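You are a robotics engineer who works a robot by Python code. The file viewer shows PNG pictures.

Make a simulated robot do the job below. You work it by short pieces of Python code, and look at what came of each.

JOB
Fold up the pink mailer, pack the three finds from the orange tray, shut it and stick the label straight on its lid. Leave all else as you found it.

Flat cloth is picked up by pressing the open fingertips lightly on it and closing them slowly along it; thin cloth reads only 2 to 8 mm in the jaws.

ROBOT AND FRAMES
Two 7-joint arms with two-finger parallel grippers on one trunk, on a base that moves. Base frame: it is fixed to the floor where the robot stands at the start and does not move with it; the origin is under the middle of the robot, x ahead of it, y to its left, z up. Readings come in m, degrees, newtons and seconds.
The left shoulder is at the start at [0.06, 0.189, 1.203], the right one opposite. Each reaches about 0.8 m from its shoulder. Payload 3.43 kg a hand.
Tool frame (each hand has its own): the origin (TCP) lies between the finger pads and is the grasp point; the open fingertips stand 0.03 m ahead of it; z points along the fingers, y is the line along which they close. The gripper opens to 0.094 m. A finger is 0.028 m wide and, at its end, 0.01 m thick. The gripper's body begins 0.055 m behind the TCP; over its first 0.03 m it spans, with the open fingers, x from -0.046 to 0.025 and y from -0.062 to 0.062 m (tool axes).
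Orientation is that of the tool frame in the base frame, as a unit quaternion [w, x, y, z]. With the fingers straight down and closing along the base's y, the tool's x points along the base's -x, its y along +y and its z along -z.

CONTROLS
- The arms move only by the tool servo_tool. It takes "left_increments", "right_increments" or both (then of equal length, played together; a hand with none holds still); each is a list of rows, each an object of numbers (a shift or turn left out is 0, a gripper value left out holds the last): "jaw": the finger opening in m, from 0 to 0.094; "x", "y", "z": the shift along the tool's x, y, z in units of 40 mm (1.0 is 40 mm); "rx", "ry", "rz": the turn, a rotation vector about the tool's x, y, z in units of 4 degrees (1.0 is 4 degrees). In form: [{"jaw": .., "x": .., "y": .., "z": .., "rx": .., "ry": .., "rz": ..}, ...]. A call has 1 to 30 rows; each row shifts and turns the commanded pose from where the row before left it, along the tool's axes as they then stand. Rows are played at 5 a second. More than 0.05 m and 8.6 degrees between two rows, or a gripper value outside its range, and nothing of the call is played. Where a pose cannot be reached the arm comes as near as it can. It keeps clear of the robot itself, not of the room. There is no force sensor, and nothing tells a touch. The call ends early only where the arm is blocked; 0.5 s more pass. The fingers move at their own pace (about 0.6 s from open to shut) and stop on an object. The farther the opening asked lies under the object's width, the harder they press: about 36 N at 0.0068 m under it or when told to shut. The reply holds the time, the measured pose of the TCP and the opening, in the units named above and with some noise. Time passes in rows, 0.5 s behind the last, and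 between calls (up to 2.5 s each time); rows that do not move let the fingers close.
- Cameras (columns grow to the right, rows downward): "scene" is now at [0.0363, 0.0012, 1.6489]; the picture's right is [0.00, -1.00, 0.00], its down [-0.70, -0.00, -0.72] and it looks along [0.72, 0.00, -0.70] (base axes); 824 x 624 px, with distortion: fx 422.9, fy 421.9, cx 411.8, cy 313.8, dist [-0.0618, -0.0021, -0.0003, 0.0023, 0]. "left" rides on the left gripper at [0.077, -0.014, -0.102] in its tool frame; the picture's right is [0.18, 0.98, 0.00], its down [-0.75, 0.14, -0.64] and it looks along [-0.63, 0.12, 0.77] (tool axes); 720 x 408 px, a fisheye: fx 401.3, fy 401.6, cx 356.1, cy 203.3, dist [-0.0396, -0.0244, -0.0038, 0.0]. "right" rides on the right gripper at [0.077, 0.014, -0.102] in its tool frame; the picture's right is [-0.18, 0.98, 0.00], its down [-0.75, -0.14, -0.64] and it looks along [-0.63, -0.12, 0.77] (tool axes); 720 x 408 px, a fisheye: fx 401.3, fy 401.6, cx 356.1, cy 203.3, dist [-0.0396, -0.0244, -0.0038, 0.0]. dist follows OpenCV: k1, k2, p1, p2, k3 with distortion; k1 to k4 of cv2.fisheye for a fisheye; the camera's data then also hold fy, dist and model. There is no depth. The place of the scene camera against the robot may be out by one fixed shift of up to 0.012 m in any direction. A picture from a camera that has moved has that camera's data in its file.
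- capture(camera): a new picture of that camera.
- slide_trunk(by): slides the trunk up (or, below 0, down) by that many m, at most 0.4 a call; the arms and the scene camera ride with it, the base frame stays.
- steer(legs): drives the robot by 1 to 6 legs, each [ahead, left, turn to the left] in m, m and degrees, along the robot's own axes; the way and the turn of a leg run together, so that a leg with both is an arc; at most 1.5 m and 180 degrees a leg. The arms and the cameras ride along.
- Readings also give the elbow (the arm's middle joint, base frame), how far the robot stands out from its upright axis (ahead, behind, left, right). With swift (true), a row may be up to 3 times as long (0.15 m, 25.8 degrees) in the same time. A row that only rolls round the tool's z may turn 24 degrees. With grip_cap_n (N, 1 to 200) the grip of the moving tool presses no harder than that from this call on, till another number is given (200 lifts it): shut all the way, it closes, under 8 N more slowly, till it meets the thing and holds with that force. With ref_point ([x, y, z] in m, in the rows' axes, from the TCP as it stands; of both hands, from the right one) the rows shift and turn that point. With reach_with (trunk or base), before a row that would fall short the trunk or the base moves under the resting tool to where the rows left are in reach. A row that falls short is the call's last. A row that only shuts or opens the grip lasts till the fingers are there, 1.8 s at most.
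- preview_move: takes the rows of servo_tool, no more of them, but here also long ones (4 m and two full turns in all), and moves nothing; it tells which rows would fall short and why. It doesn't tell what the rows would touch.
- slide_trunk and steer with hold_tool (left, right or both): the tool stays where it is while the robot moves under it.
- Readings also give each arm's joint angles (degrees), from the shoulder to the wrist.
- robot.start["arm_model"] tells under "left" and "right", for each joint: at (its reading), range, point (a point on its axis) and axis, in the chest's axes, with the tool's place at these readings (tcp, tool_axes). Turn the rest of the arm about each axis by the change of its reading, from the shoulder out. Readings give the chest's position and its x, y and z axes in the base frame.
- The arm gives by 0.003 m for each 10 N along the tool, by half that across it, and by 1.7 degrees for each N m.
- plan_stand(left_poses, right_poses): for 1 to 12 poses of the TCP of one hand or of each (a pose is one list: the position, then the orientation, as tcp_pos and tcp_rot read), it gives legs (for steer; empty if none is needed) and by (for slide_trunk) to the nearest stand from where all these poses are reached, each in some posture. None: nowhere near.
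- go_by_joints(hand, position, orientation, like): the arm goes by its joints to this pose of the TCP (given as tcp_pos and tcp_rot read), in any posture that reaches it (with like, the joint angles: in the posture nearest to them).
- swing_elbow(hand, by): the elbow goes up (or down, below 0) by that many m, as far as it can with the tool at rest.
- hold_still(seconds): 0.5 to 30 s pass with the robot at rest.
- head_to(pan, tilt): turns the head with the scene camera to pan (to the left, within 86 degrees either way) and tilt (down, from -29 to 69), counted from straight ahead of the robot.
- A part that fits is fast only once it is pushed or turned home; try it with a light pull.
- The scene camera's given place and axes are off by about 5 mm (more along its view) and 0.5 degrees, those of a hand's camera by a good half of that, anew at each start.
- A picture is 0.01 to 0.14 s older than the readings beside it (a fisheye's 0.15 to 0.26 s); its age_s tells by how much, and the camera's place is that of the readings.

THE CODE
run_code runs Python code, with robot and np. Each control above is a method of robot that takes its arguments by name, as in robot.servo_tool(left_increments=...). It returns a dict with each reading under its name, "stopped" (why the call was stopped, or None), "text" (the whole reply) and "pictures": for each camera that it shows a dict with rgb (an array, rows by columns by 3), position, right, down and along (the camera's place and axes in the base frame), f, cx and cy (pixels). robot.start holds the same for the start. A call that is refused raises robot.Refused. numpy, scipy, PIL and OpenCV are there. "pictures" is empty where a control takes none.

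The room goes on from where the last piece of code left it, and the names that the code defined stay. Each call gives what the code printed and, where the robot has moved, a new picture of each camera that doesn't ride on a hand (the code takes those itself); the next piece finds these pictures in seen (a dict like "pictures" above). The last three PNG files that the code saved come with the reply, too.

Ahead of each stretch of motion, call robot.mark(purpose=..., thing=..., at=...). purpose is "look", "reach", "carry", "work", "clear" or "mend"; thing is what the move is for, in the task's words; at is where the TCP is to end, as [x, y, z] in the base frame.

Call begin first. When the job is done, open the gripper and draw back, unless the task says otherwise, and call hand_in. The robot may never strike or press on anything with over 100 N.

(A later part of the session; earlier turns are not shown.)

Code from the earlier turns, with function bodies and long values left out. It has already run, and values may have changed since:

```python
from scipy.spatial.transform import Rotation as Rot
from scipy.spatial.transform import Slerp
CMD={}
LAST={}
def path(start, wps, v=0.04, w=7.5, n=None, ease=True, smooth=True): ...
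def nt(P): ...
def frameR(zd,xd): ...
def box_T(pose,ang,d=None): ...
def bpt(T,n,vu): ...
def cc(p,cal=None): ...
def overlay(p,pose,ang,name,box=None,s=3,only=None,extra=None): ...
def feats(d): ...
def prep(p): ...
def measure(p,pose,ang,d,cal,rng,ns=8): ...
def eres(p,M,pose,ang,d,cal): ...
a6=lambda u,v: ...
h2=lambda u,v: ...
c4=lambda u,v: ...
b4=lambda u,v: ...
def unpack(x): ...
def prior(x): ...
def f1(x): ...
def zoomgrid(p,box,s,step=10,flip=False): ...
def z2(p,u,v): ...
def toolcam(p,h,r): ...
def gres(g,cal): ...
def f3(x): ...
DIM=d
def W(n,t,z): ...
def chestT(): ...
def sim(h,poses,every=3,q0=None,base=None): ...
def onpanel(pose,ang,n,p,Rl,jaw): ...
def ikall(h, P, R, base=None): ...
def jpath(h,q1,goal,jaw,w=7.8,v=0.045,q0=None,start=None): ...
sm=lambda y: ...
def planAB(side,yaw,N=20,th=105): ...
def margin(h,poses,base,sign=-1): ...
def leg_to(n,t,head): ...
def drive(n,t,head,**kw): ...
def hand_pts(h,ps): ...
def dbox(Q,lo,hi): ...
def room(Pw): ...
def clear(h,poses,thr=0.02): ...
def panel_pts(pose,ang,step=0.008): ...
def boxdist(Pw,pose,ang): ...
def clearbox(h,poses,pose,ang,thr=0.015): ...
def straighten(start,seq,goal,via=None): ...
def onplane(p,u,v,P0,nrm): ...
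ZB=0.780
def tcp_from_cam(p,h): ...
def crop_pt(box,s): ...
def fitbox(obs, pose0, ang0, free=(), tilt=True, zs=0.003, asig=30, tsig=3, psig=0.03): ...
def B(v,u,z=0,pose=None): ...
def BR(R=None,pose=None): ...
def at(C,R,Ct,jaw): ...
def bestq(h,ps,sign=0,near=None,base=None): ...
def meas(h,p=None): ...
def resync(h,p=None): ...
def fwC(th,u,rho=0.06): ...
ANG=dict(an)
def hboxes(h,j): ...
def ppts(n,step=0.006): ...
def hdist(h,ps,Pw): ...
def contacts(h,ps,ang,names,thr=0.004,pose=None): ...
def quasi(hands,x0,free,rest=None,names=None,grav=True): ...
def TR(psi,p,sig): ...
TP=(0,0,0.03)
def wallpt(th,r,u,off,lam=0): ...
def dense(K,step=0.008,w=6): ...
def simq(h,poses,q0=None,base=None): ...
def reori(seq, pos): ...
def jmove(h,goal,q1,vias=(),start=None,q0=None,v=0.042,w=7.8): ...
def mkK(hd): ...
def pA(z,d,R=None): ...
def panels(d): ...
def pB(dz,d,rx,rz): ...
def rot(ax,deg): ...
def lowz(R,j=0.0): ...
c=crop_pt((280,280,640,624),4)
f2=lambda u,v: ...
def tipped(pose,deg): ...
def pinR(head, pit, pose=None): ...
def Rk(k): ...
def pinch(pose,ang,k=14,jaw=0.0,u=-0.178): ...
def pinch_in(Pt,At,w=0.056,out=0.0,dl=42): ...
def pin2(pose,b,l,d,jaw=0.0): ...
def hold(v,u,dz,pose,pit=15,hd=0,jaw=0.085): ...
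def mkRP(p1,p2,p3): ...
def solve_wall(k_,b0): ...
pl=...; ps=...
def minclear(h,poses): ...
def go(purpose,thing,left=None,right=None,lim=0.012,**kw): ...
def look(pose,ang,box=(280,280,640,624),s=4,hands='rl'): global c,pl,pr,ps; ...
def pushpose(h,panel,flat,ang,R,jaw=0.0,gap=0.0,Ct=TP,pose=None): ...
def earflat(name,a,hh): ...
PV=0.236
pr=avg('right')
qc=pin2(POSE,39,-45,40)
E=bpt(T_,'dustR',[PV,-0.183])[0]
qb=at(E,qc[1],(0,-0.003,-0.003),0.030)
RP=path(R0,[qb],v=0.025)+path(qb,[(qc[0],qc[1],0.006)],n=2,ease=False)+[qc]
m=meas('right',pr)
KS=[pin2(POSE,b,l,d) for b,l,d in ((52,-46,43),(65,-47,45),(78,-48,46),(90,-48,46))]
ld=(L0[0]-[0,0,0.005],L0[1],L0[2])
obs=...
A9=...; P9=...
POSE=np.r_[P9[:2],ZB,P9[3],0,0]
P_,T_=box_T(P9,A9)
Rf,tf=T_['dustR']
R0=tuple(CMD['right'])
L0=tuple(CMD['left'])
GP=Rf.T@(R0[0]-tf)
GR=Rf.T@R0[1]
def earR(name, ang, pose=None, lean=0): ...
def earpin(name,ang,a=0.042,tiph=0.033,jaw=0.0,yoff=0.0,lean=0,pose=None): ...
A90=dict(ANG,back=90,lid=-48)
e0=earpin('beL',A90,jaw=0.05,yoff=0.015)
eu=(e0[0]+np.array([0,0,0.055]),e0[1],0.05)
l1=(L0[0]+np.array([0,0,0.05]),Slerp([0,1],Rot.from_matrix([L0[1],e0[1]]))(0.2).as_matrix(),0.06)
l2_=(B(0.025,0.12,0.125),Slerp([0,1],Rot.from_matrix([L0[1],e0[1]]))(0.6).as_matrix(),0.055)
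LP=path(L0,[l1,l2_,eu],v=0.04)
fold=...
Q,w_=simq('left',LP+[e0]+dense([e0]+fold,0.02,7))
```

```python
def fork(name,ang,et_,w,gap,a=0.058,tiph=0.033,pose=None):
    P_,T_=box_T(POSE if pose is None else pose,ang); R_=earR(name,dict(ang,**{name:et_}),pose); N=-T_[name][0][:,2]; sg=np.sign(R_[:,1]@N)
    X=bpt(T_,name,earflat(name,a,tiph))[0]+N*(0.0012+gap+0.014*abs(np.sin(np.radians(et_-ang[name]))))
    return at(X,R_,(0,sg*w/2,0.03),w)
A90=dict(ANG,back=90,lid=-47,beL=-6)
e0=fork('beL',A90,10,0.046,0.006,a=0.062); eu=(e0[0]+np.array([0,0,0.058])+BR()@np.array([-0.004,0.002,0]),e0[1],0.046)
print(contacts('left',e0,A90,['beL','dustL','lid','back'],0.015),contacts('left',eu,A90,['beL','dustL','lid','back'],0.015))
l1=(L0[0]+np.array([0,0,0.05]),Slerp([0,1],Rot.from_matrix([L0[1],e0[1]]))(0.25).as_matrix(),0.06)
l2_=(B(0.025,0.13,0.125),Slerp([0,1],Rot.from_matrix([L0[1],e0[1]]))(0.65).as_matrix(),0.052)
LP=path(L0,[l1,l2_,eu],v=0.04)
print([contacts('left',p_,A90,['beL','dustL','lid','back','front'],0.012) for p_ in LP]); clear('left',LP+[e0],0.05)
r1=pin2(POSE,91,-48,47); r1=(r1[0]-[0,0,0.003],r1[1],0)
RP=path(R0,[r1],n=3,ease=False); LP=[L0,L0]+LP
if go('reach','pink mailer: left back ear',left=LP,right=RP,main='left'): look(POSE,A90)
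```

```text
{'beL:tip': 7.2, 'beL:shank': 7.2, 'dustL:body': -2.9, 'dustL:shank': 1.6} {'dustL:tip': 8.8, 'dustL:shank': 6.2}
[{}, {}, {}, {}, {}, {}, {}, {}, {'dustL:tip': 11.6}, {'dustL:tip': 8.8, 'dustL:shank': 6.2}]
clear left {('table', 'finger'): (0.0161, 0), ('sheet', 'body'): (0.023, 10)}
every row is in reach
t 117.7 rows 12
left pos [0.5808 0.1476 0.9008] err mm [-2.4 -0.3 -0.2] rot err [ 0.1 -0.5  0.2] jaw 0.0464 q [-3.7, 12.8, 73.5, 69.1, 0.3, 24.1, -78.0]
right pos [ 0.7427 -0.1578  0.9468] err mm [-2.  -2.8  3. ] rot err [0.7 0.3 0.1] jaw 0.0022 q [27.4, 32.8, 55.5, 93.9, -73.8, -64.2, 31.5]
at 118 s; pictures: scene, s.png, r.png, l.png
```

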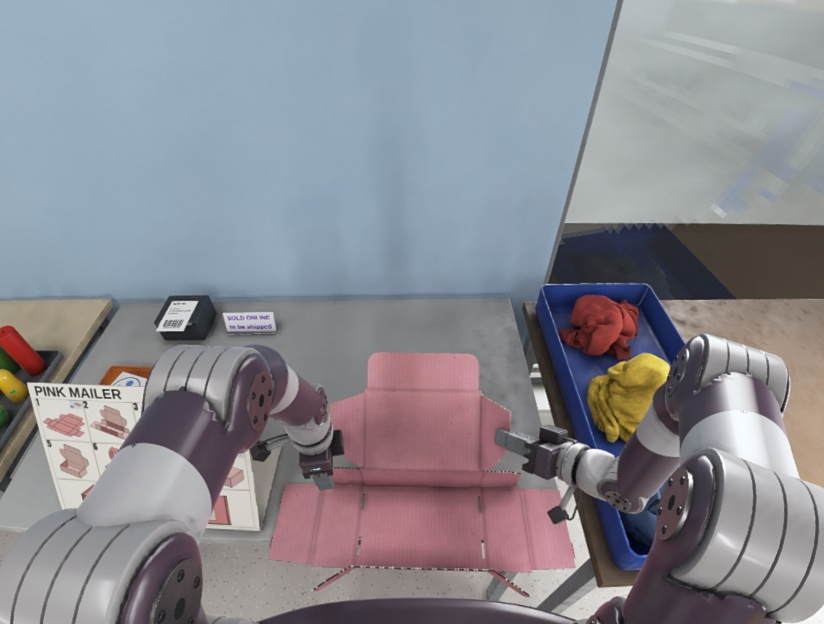

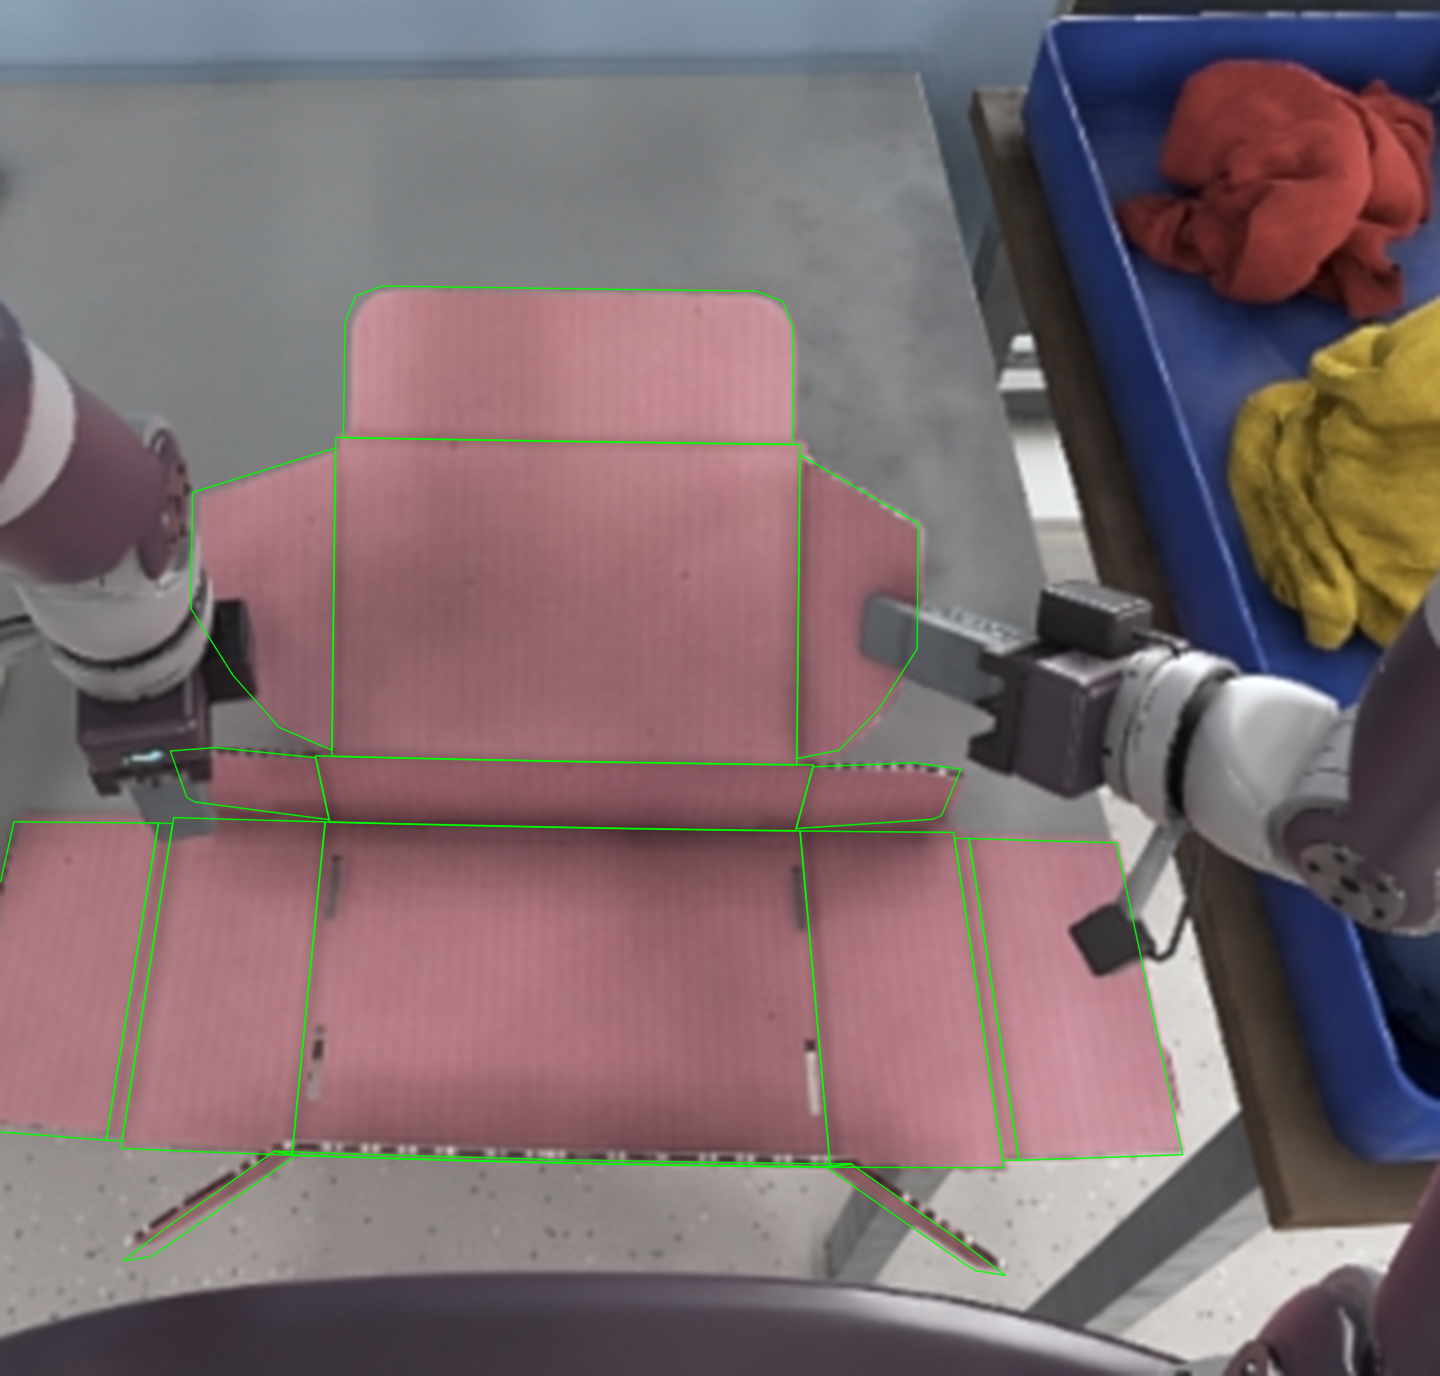

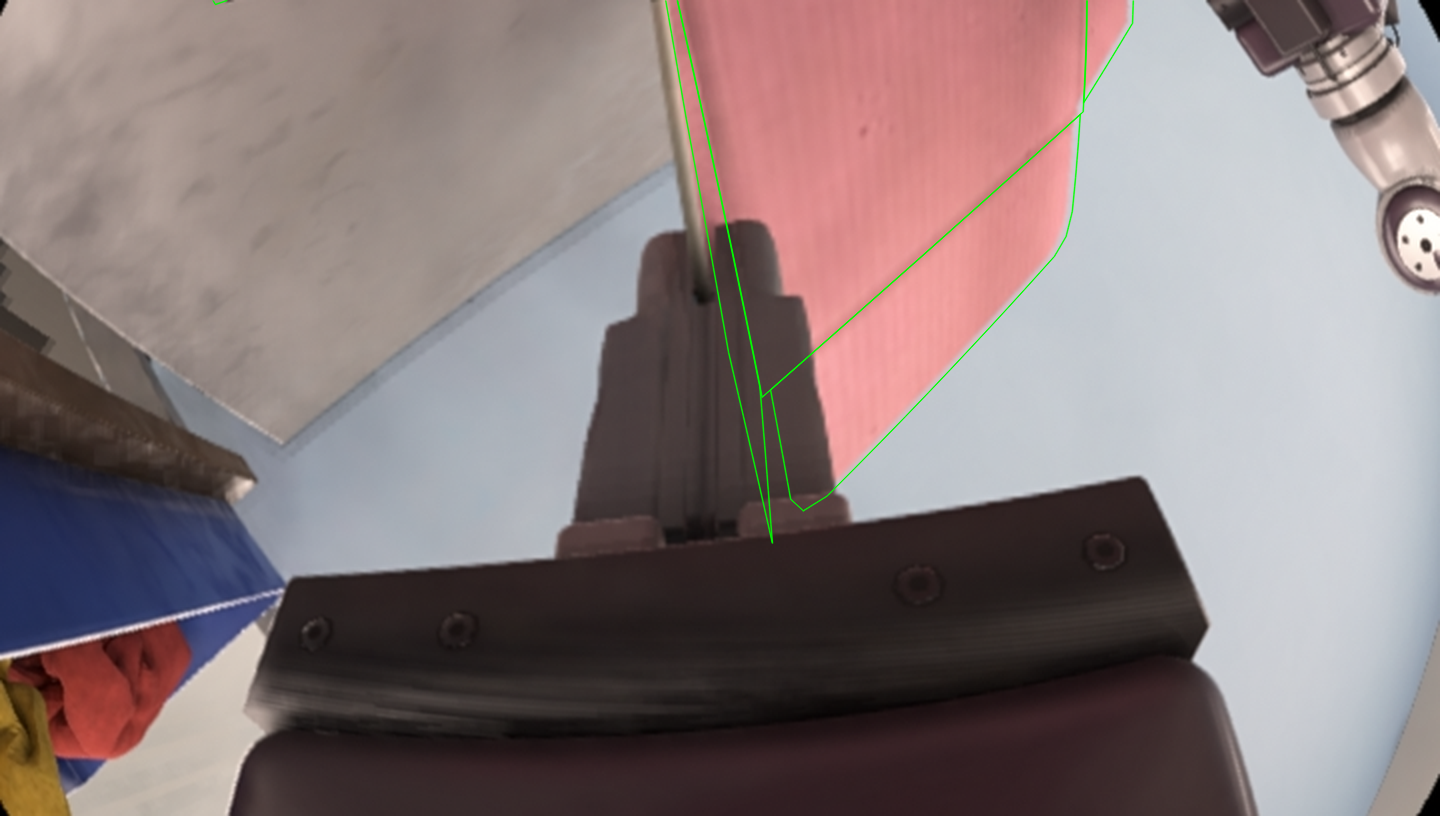

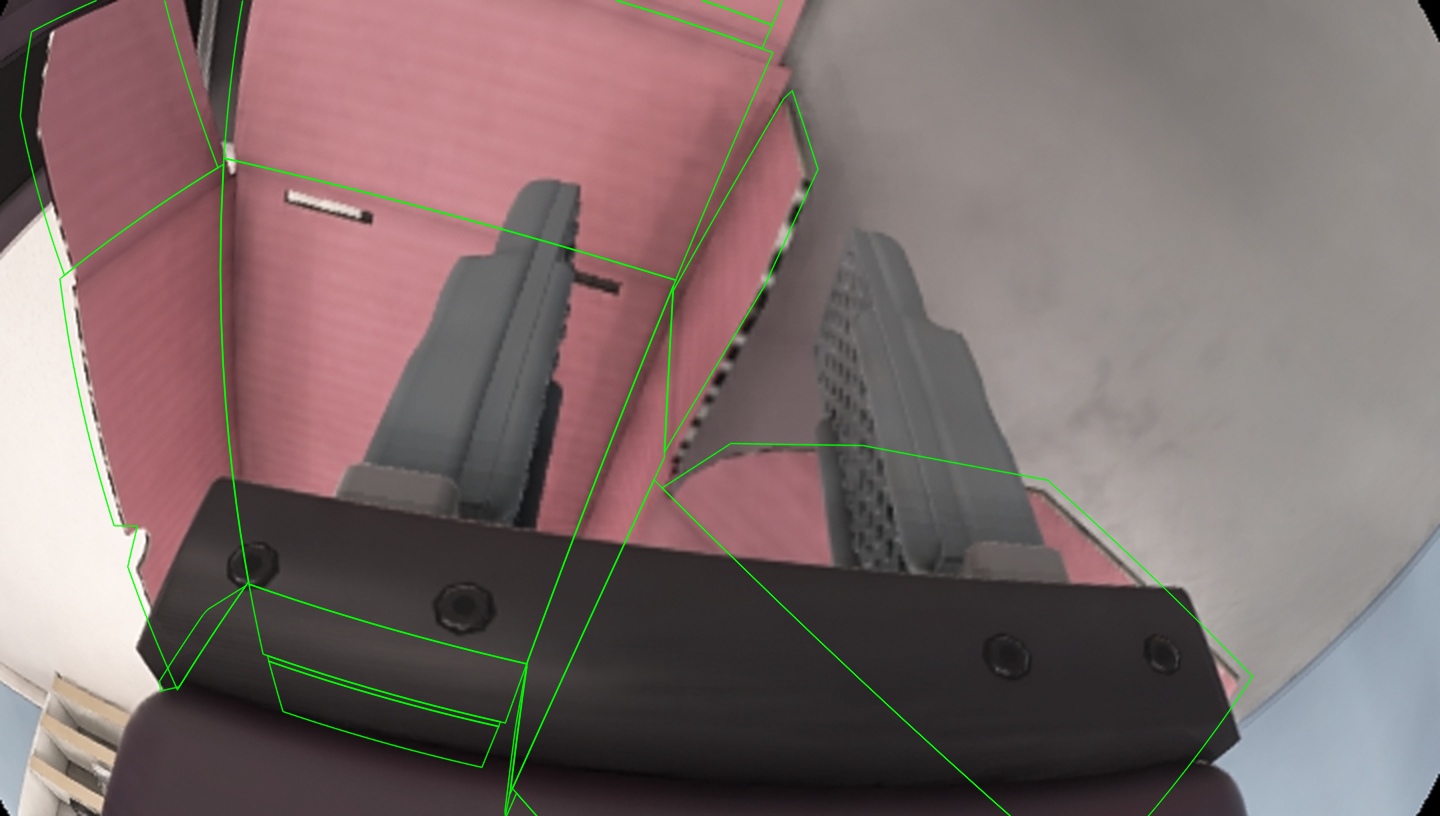

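```python
print(POSE, A90, ANG)
print(DIM)
look(POSE,A90)
```

```text
[ 0.5873 -0.045   0.78   22.6171  0.      0.    ] {'front': np.float64(77.45142968301798), 'feL': np.float64(-34.927080922981084), 'feR': np.float64(-33.071562888713785), 'back': 90, 'lid': -47, 'dustR': np.float64(48.39442342255993), 'beR': np.float64(-4.513238367027638), 'beL': -6} {'front': np.float64(77.45142968301798), 'feL': np.float64(-34.927080922981084), 'feR': np.float64(-33.071562888713785), 'back': np.float64(82.21996480054808), 'lid': np.float64(-38.727229965057134), 'dustR': np.float64(48.39442342255993), 'beR': np.float64(-4.513238367027638), 'beL': np.float64(-7.401881759999964)}
{'W2': np.float64(0.12344030507406425), 'D2': np.float64(0.07955365207755259), 'Hf': np.float64(0.07857282218541965), 'Hb': np.float64(0.07789009433712592), 'LD': np.float64(0.1557550478673795), 'LW2': np.float64(0.11296722469900329), 'TF': np.float64(0.07434473790463383), 'TW2': np.float64(0.10923436493204124), 'EW2': np.float64(0.12110322810400677), 'EL': np.float64(0.07563635138862113), 'Ho': 0.0797, 'Ws': 0.0075, 'Hi': 0.0764, 'ID2': np.float64(0.07633024203929228), 'DL': np.float64(0.07013302579556745)}
at 118 s; pictures: s.png, r.png, l.png
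```

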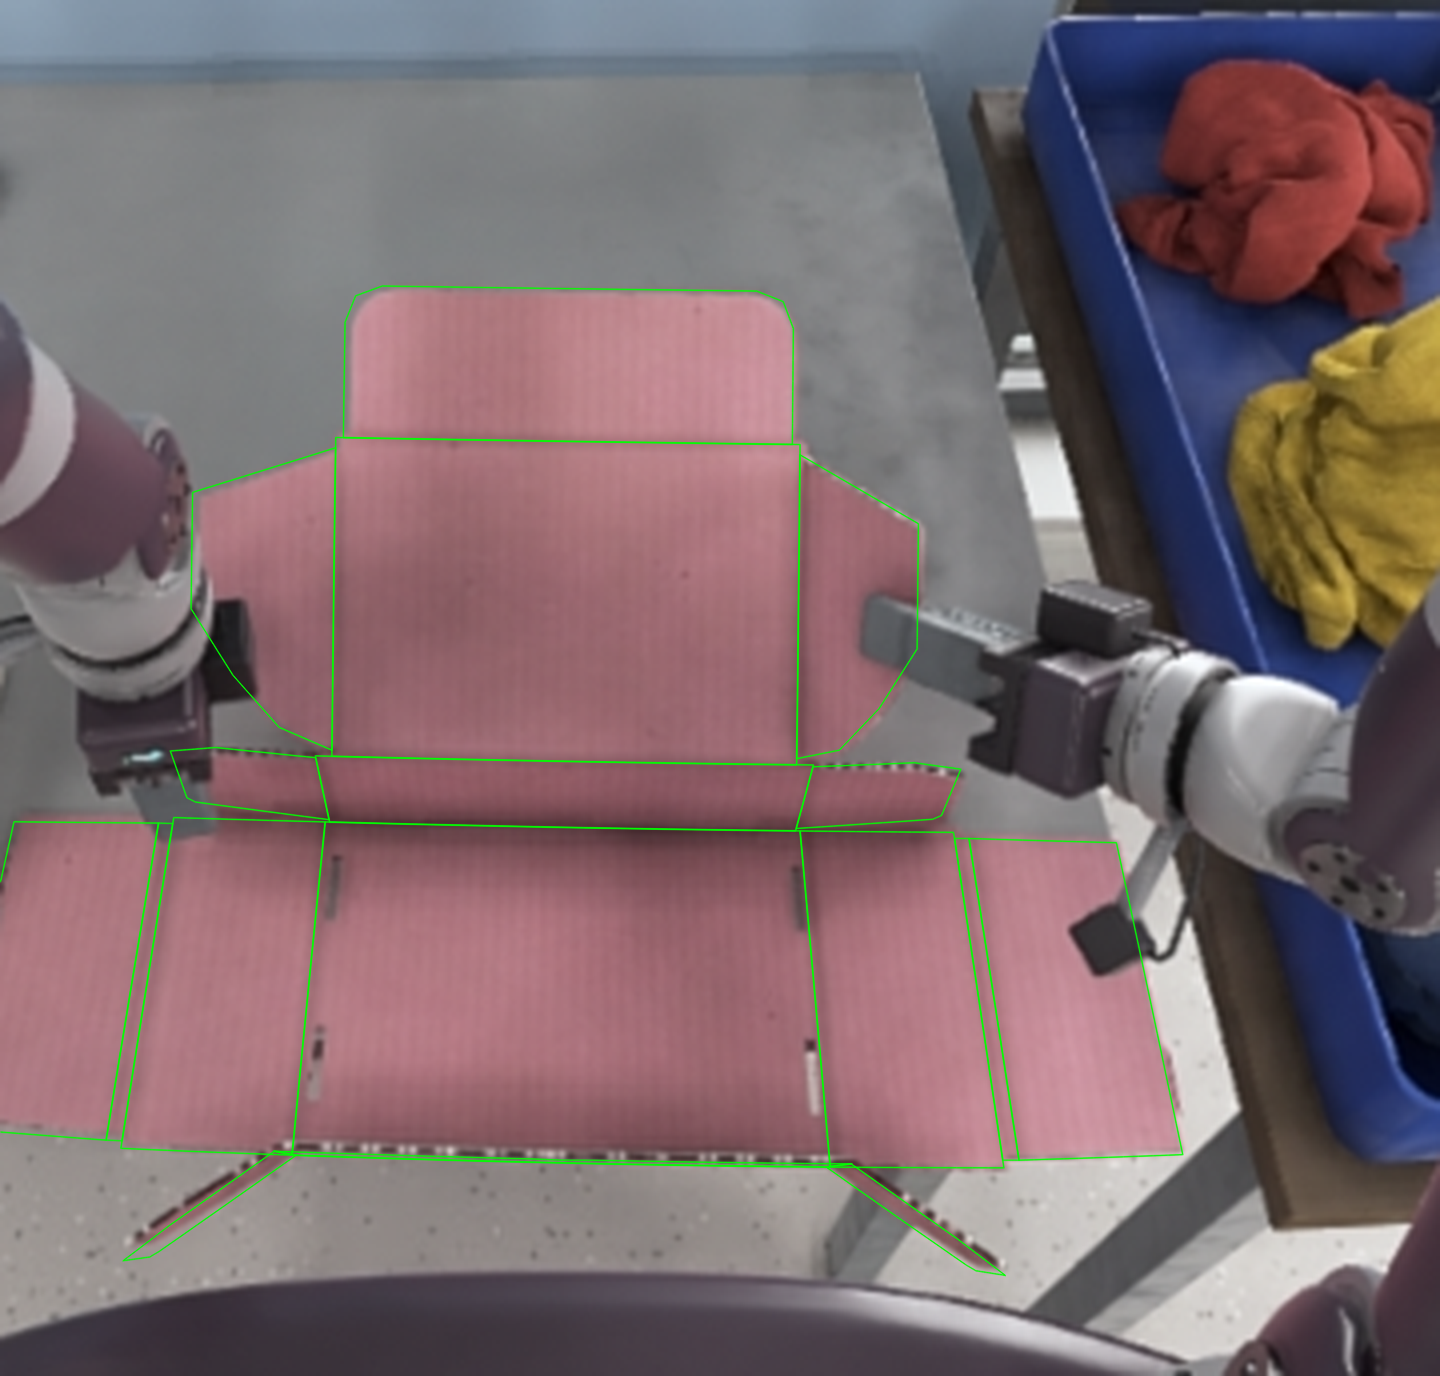

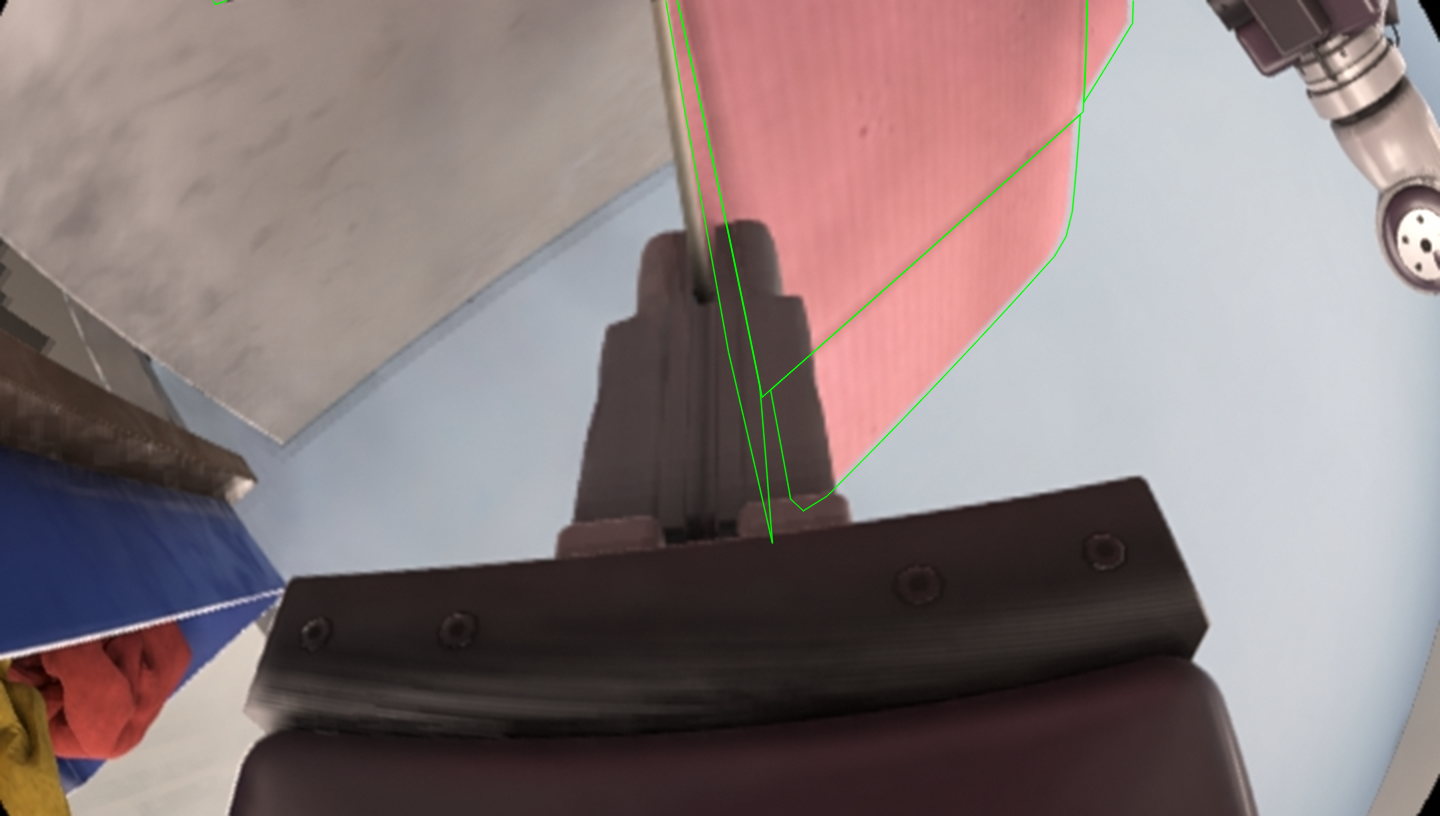

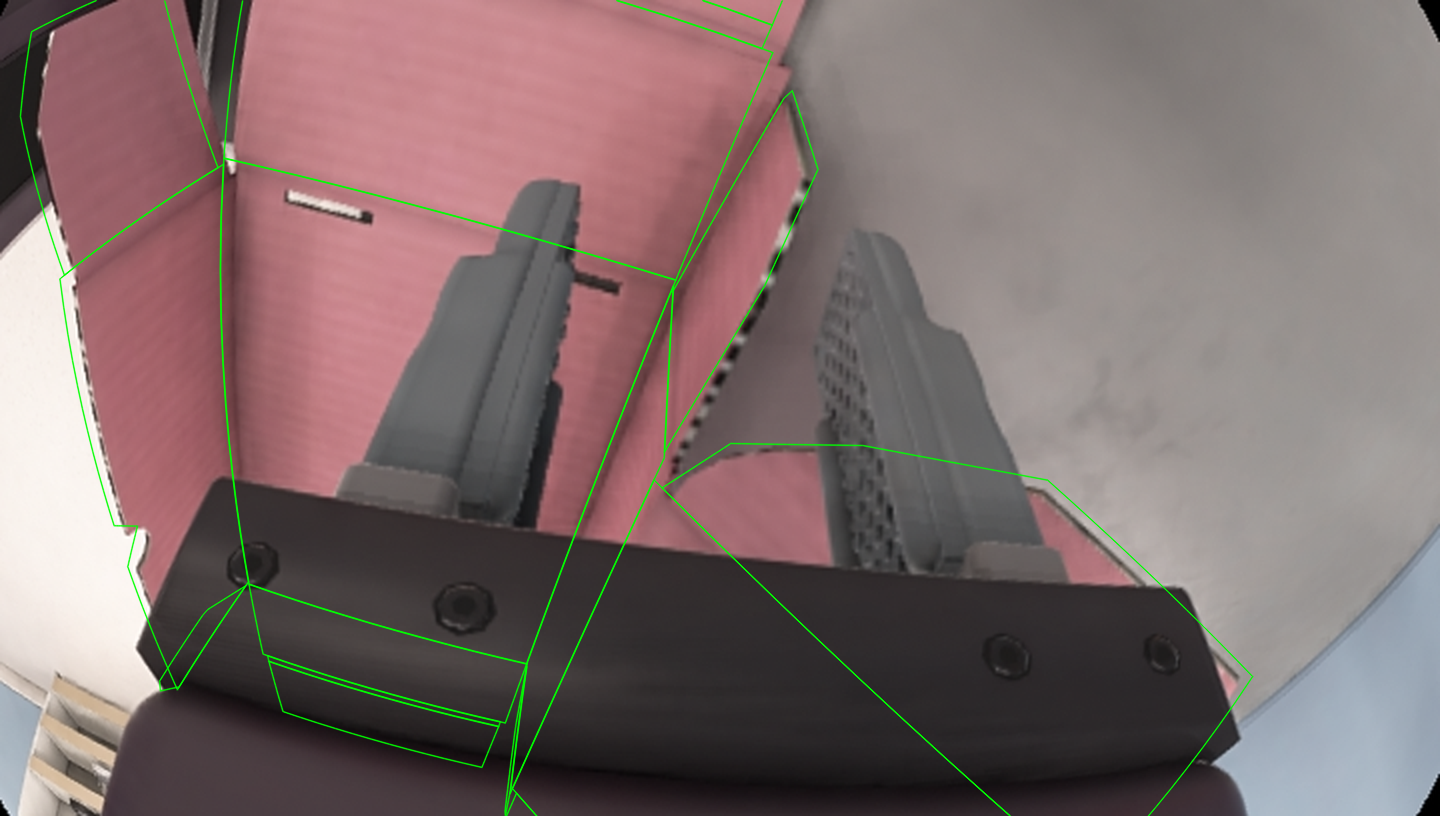

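```python
import time
print(panels(DIM)['beL'][3]); print(panels(DIM)['outL'],panels(DIM)['topL'],panels(DIM)['inL'])
print(hboxes('left',0.02))
names=['dustL','lid','back','beL','outL','floor','front','feL']
e0=fork('beL',A90,10,0.046,0.006,a=0.062,tiph=0.036)
print('cur',np.round(nt(CMD['left'][0]),4),'e0',np.round(nt(e0[0]),4))
K=[e0]
print(contacts('left',e0,A90,names,0.008))
for ea,et_,w,gap in [(-6,10,0.044,0.0),(10,20,0.034,0),(25,30,0.022,0),(40,40,0.012,0),(55,55,0.006,0),(70,70,0.006,0),(80,80,0.006,0),(90,90,0.006,0)]:
    an=dict(A90,beL=ea); p_=fork('beL',an,et_,w,gap,a=0.060,tiph=0.036); K.append(p_)
    print(ea,np.round(nt(p_[0]),4),contacts('left',p_,an,names,0.008))
Q,wv=simq('left',dense(K)); print(wv,np.round(Q[::4]))
```

```text
[(np.float64(0.0825536520775526), np.float64(0.12110322810400677)), (np.float64(0.0825536520775526), np.float64(0.19273957949262788)), (np.float64(0.0865536520775526), np.float64(0.19673957949262788)), (np.float64(0.1414437464146785), np.float64(0.19673957949262788)), (np.float64(0.1524437464146785), np.float64(0.1717395794926279)), (np.float64(0.1554437464146785), np.float64(0.12110322810400677))]
('floor', (0, np.float64(0.12344030507406425)), (1, 0, 0), [(np.float64(-0.07955365207755259), np.float64(0.12344030507406425)), (np.float64(-0.07955365207755259), np.float64(0.20314030507406425)), (np.float64(0.07955365207755259), np.float64(0.20314030507406425)), (np.float64(0.07955365207755259), np.float64(0.12344030507406425))]) ('outL', (0, np.float64(0.20314030507406425)), (1, 0, 0), [(np.float64(-0.07633024203929228), np.float64(0.20314030507406425)), (np.float64(-0.07633024203929228), np.float64(0.21064030507406425)), (np.float64(0.07633024203929228), np.float64(0.21064030507406425)), (np.float64(0.07633024203929228), np.float64(0.20314030507406425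))]) ('topL', (0, np.float64(0.21064030507406425)), (1, 0, 0), [(np.float64(-0.07633024203929228), np.float64(0.21064030507406425)), (np.float64(-0.07433024203929228), np.float64(0.28704030507406425)), (np.float64(0.07433024203929228), np.float64(0.28704030507406425)), (np.float64(0.07633024203929228), np.float64(0.21064030507406425))])
[((-0.046, -0.048, -0.12), (0.025, 0.048, -0.055)), ((-0.04, -0.04, -0.27), (0.04, 0.04, -0.12)), ((0.06, -0.032, -0.13), (0.098, 0.003999999999999998, -0.092)), ((-0.014, 0.01, 0.0), (0.014, 0.02, 0.03)), ((-0.014, 0.01, -0.055), (0.014, 0.026000000000000002, 0.007)), ((-0.014, -0.02, 0.0), (0.014, -0.01, 0.03)), ((-0.014, -0.026000000000000002, -0.055), (0.014, -0.01, 0.007))]
cur [ 0.5923 -0.1057  0.901 ] e0 [ 0.5963 -0.1079  0.846 ]
{'dustL:body': 0.1, 'dustL:shank': 1.6, 'beL:tip': 7.2, 'beL:shank': 7.2}
-6 [ 0.5911 -0.1089  0.846 ] {'dustL:body': 1.8, 'dustL:shank': 4.7, 'beL:tip': 1.6, 'beL:shank': 1.6}
10 [ 0.5786 -0.1099  0.846 ] {'dustL:body': 5.7, 'beL:tip': 1.5, 'beL:shank': 1.5}
25 [ 0.5686 -0.1136  0.846 ] {'beL:tip': 1.4, 'beL:shank': 1.4}
40 [ 0.5588 -0.1204  0.846 ] {'beL:tip': 1.2, 'beL:shank': 1.2}
55 [ 0.5506 -0.1301  0.846 ] {'beL:tip': 1.2, 'beL:shank': 1.2, 'beL:tip2': 4.8, 'beL:shank2': 4.8}
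70 [ 0.5433 -0.144   0.846 ] {'beL:tip': 1.2, 'beL:shank': 1.2, 'beL:tip2': 4.8, 'beL:shank2': 4.8}
80 [ 0.5406 -0.1541  0.846 ] {'beL:tip': 1.2, 'beL:shank': 1.2, 'beL:tip2': 4.8, 'beL:shank2': 4.8}
90 [ 0.5397 -0.1645  0.846 ] {'beL:tip': 1.2, 'beL:shank': 1.2, 'beL:tip2': 4.8, 'beL:shank2': 4.8}
0.03556264595598665 [[ -4.  25.  74.  61.   0.  21. -77.]
 [ -5.  21.  77.  65.   0.  17. -56.]
 [ -8.  19.  78.  67.   0.  16. -34.]
 [-12.  18.  79.  68.   0.  15. -10.]
 [-15.  18.  79.  68.   0.  15.  13.]]
at 118 s; pictures: none, as the robot has not moved
```

```python
POSE_old=POSE.copy()
e0=fork('beL',A90,12,0.046,0.003,a=0.063,tiph=0.037)
print(contacts('left',e0,A90,names,0.008))
K=[e0]
for ea,et_,w,gap in [(10,20,0.034,0),(25,30,0.022,0),(40,40,0.012,0),(55,55,0.009,0),(70,70,0.009,0),(85,85,0.009,0),(100,100,0.009,0),(115,115,0.009,0),(130,130,0.009,0),(140,140,0.009,0),(148,148,0.009,0)]:
    an=dict(A90,beL=ea); p_=fork('beL',an,et_,w,gap,a=0.060,tiph=0.037); K.append(p_)
    print(ea,np.round(nt(p_[0]),4),{k:v for k,v in contacts('left',p_,an,names,0.015).items() if not k.startswith('beL')})
Q,wv=simq('left',dense(K)); print(wv,np.round(Q[::6]))
```

```text
{'dustL:body': 1.1, 'dustL:shank': 4.2, 'beL:tip': 4.3, 'beL:shank': 4.3}
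10 [ 0.5786 -0.1099  0.847 ] {'dustL:body': 6.4}
25 [ 0.5686 -0.1136  0.847 ] {'dustL:body': 10.8}
40 [ 0.5588 -0.1204  0.847 ] {}
55 [ 0.5497 -0.1313  0.847 ] {}
70 [ 0.5428 -0.1454  0.847 ] {}
85 [ 0.5398 -0.1607  0.847 ] {}
100 [ 0.5408 -0.1764  0.847 ] {}
115 [ 0.5459 -0.1912  0.847 ] {}
130 [ 0.5547 -0.2043  0.847 ] {}
140 [ 0.5623 -0.2115  0.847 ] {'lid:body': 11.8, 'lid:shank2': 11.5, 'back:shank2': 11.3}
148 [ 0.5692 -0.2162  0.847 ] {'lid:body': 8.6, 'lid:tip2': 14.3, 'lid:shank2': 4.3, 'back:tip2': 9.4, 'back:shank2': 4.3}
0.035376014050192944 [[ -4.  24.  74.  62.   0.  20. -71.]
 [ -7.  19.  78.  67.   0.  16. -39.]
 [-13.  18.  79.  69.   0.  15.  -4.]
 [-18.  19.  78.  67.   0.  16.  31.]
 [-22.  23.  75.  63.   0.  19.  65.]]
at 118 s; pictures: none, as the robot has not moved
```

```python
KE=K
s=path(CMD['left'],[e0],v=0.022)
s+=path(e0,KE[1:5],v=0.014,w=7.5)
r=go('work','left back ear of the pink mailer',left=s)
look(POSE,dict(A90,beL=55),hands='l')
```

```text
every row is in reach
t 121.1 rows 11
left pos [0.5527 0.1064 0.8457] err mm [-2.2 -0.7 -1.3] rot err [ 0.2 -0.4  0.2] jaw 0.0088 q [-9.3, 18.5, 78.0, 69.8, -0.5, 13.3, -26.6]
at 121 s; pictures: scene, s.png, l.png
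```

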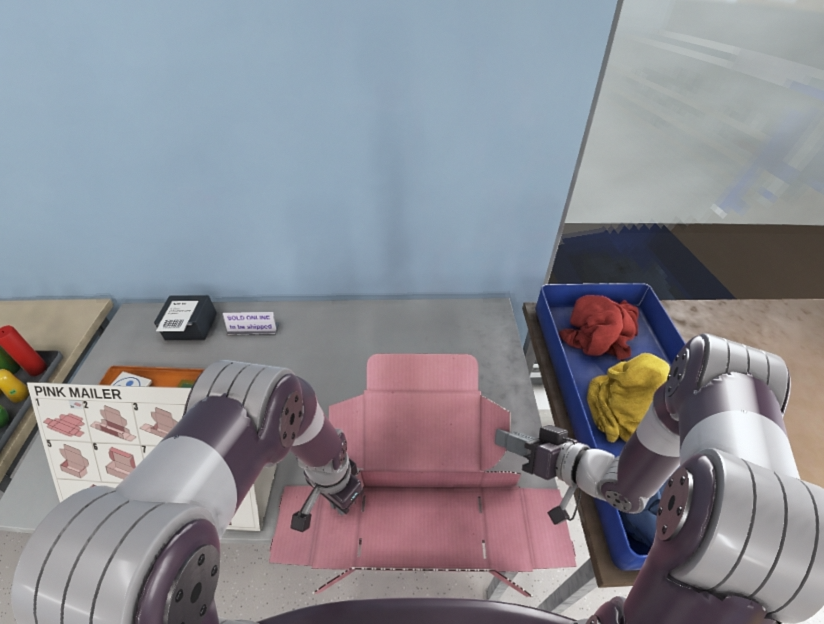

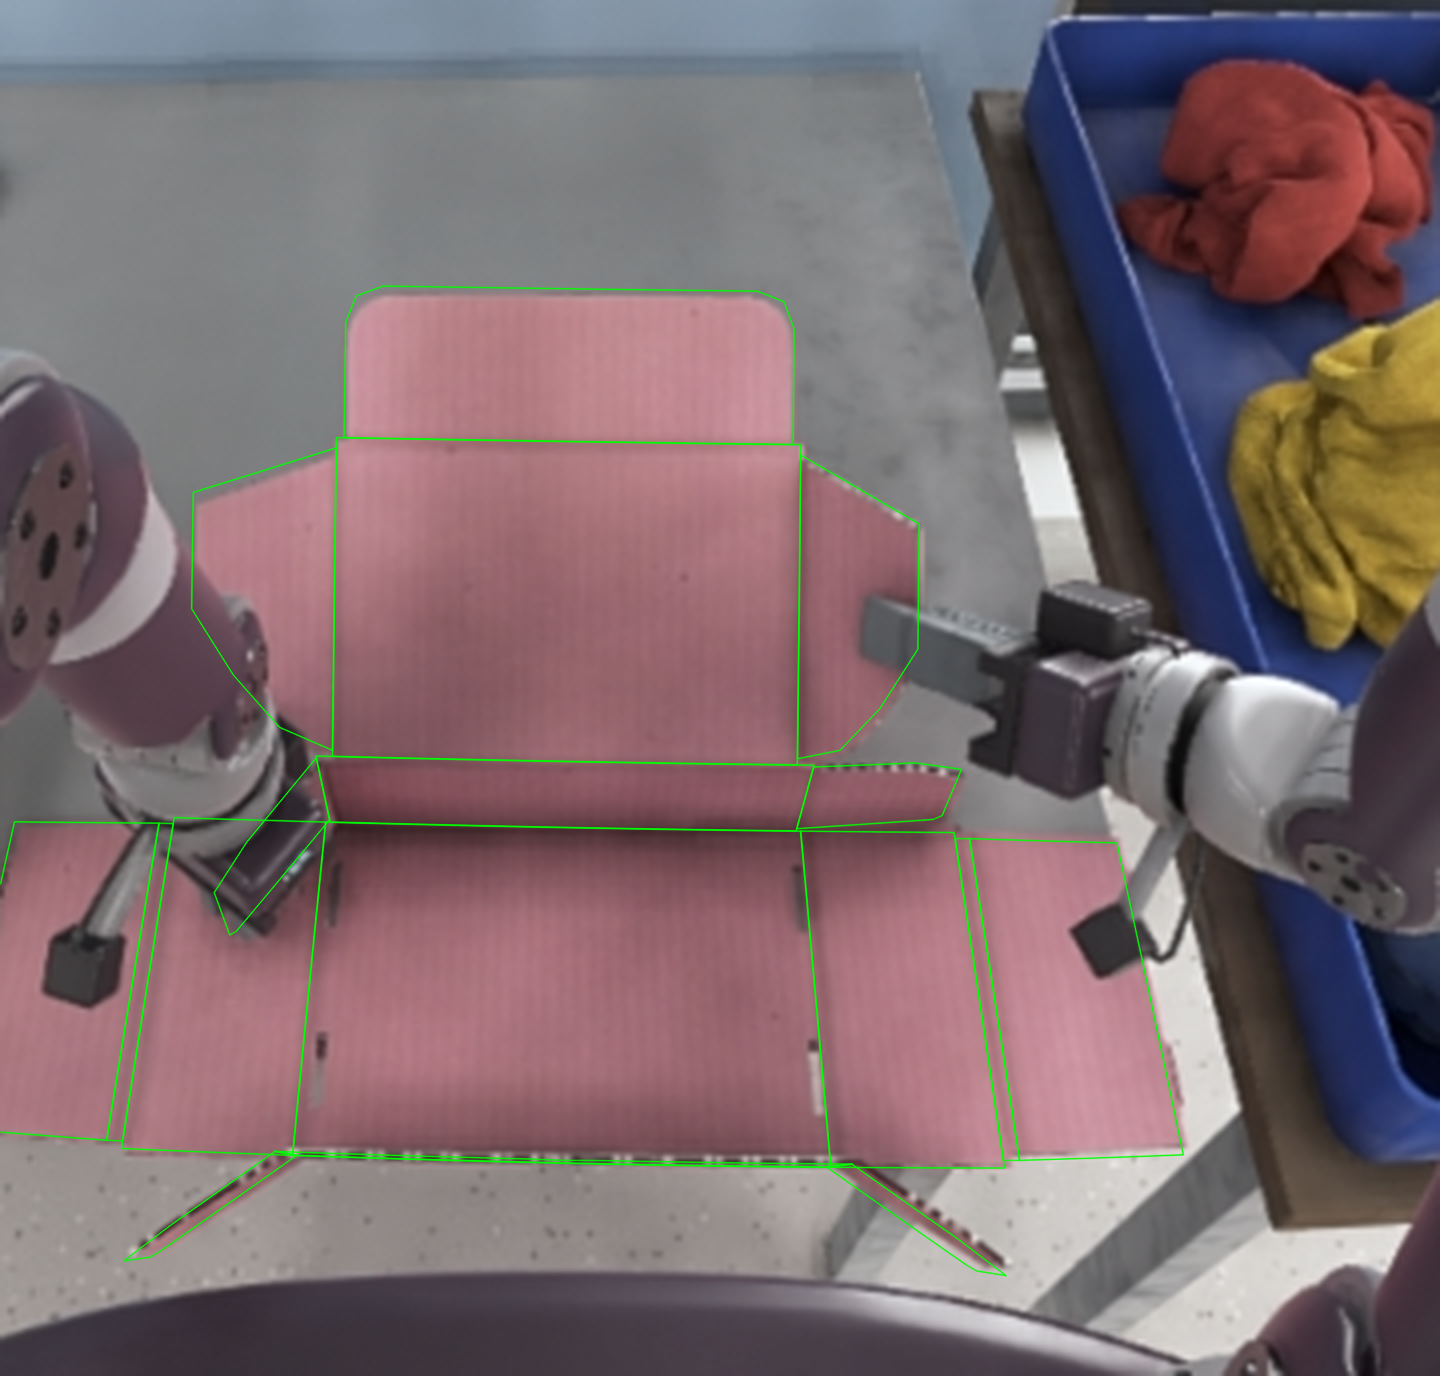

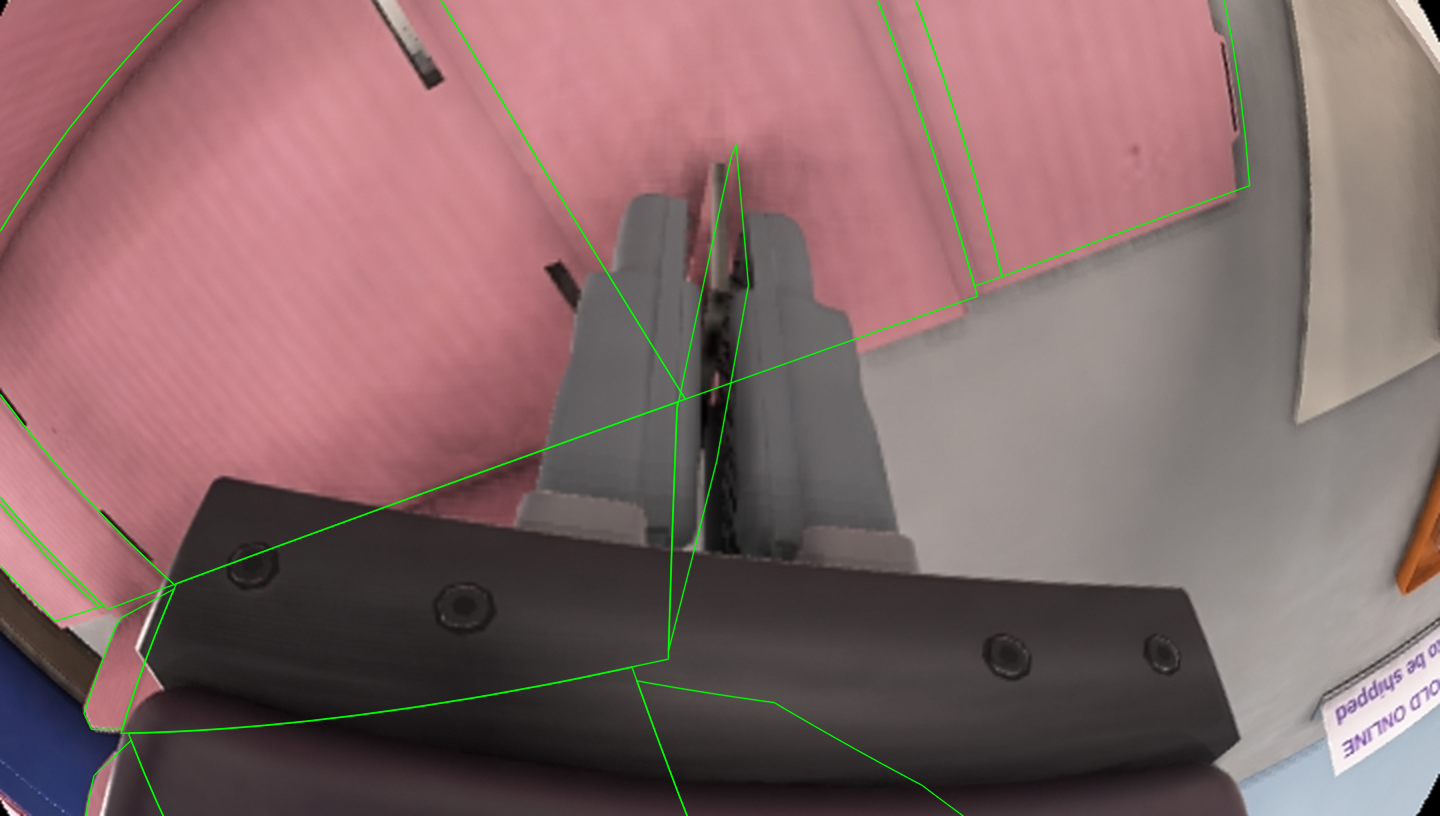

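```python
def ef(ea,w=0.009): return fork('beL',dict(A90,beL=ea),ea,w,0,a=0.060,tiph=0.037)
s=path(CMD['left'],[ef(a_) for a_ in (70,85,100,115,130,140,146)],v=0.014,w=7.5)
s+=path(s[-1],[ef(a_) for a_ in (130,115,100,90)],v=0.016,w=8.2)
r=go('work','left back ear of the pink mailer',left=s)
look(POSE,dict(A90,beL=90),hands='l')
```

```text
every row is in reach
t 125.9 rows 22
left pos [0.5594 0.0704 0.8462] err mm [-0.7 -0.9 -0.8] rot err [-0.1 -0.6 -0. ] jaw 0.0086 q [-15.9, 20.0, 74.7, 73.3, 1.1, 11.5, 13.3]
at 126 s; pictures: scene, s.png, l.png
```

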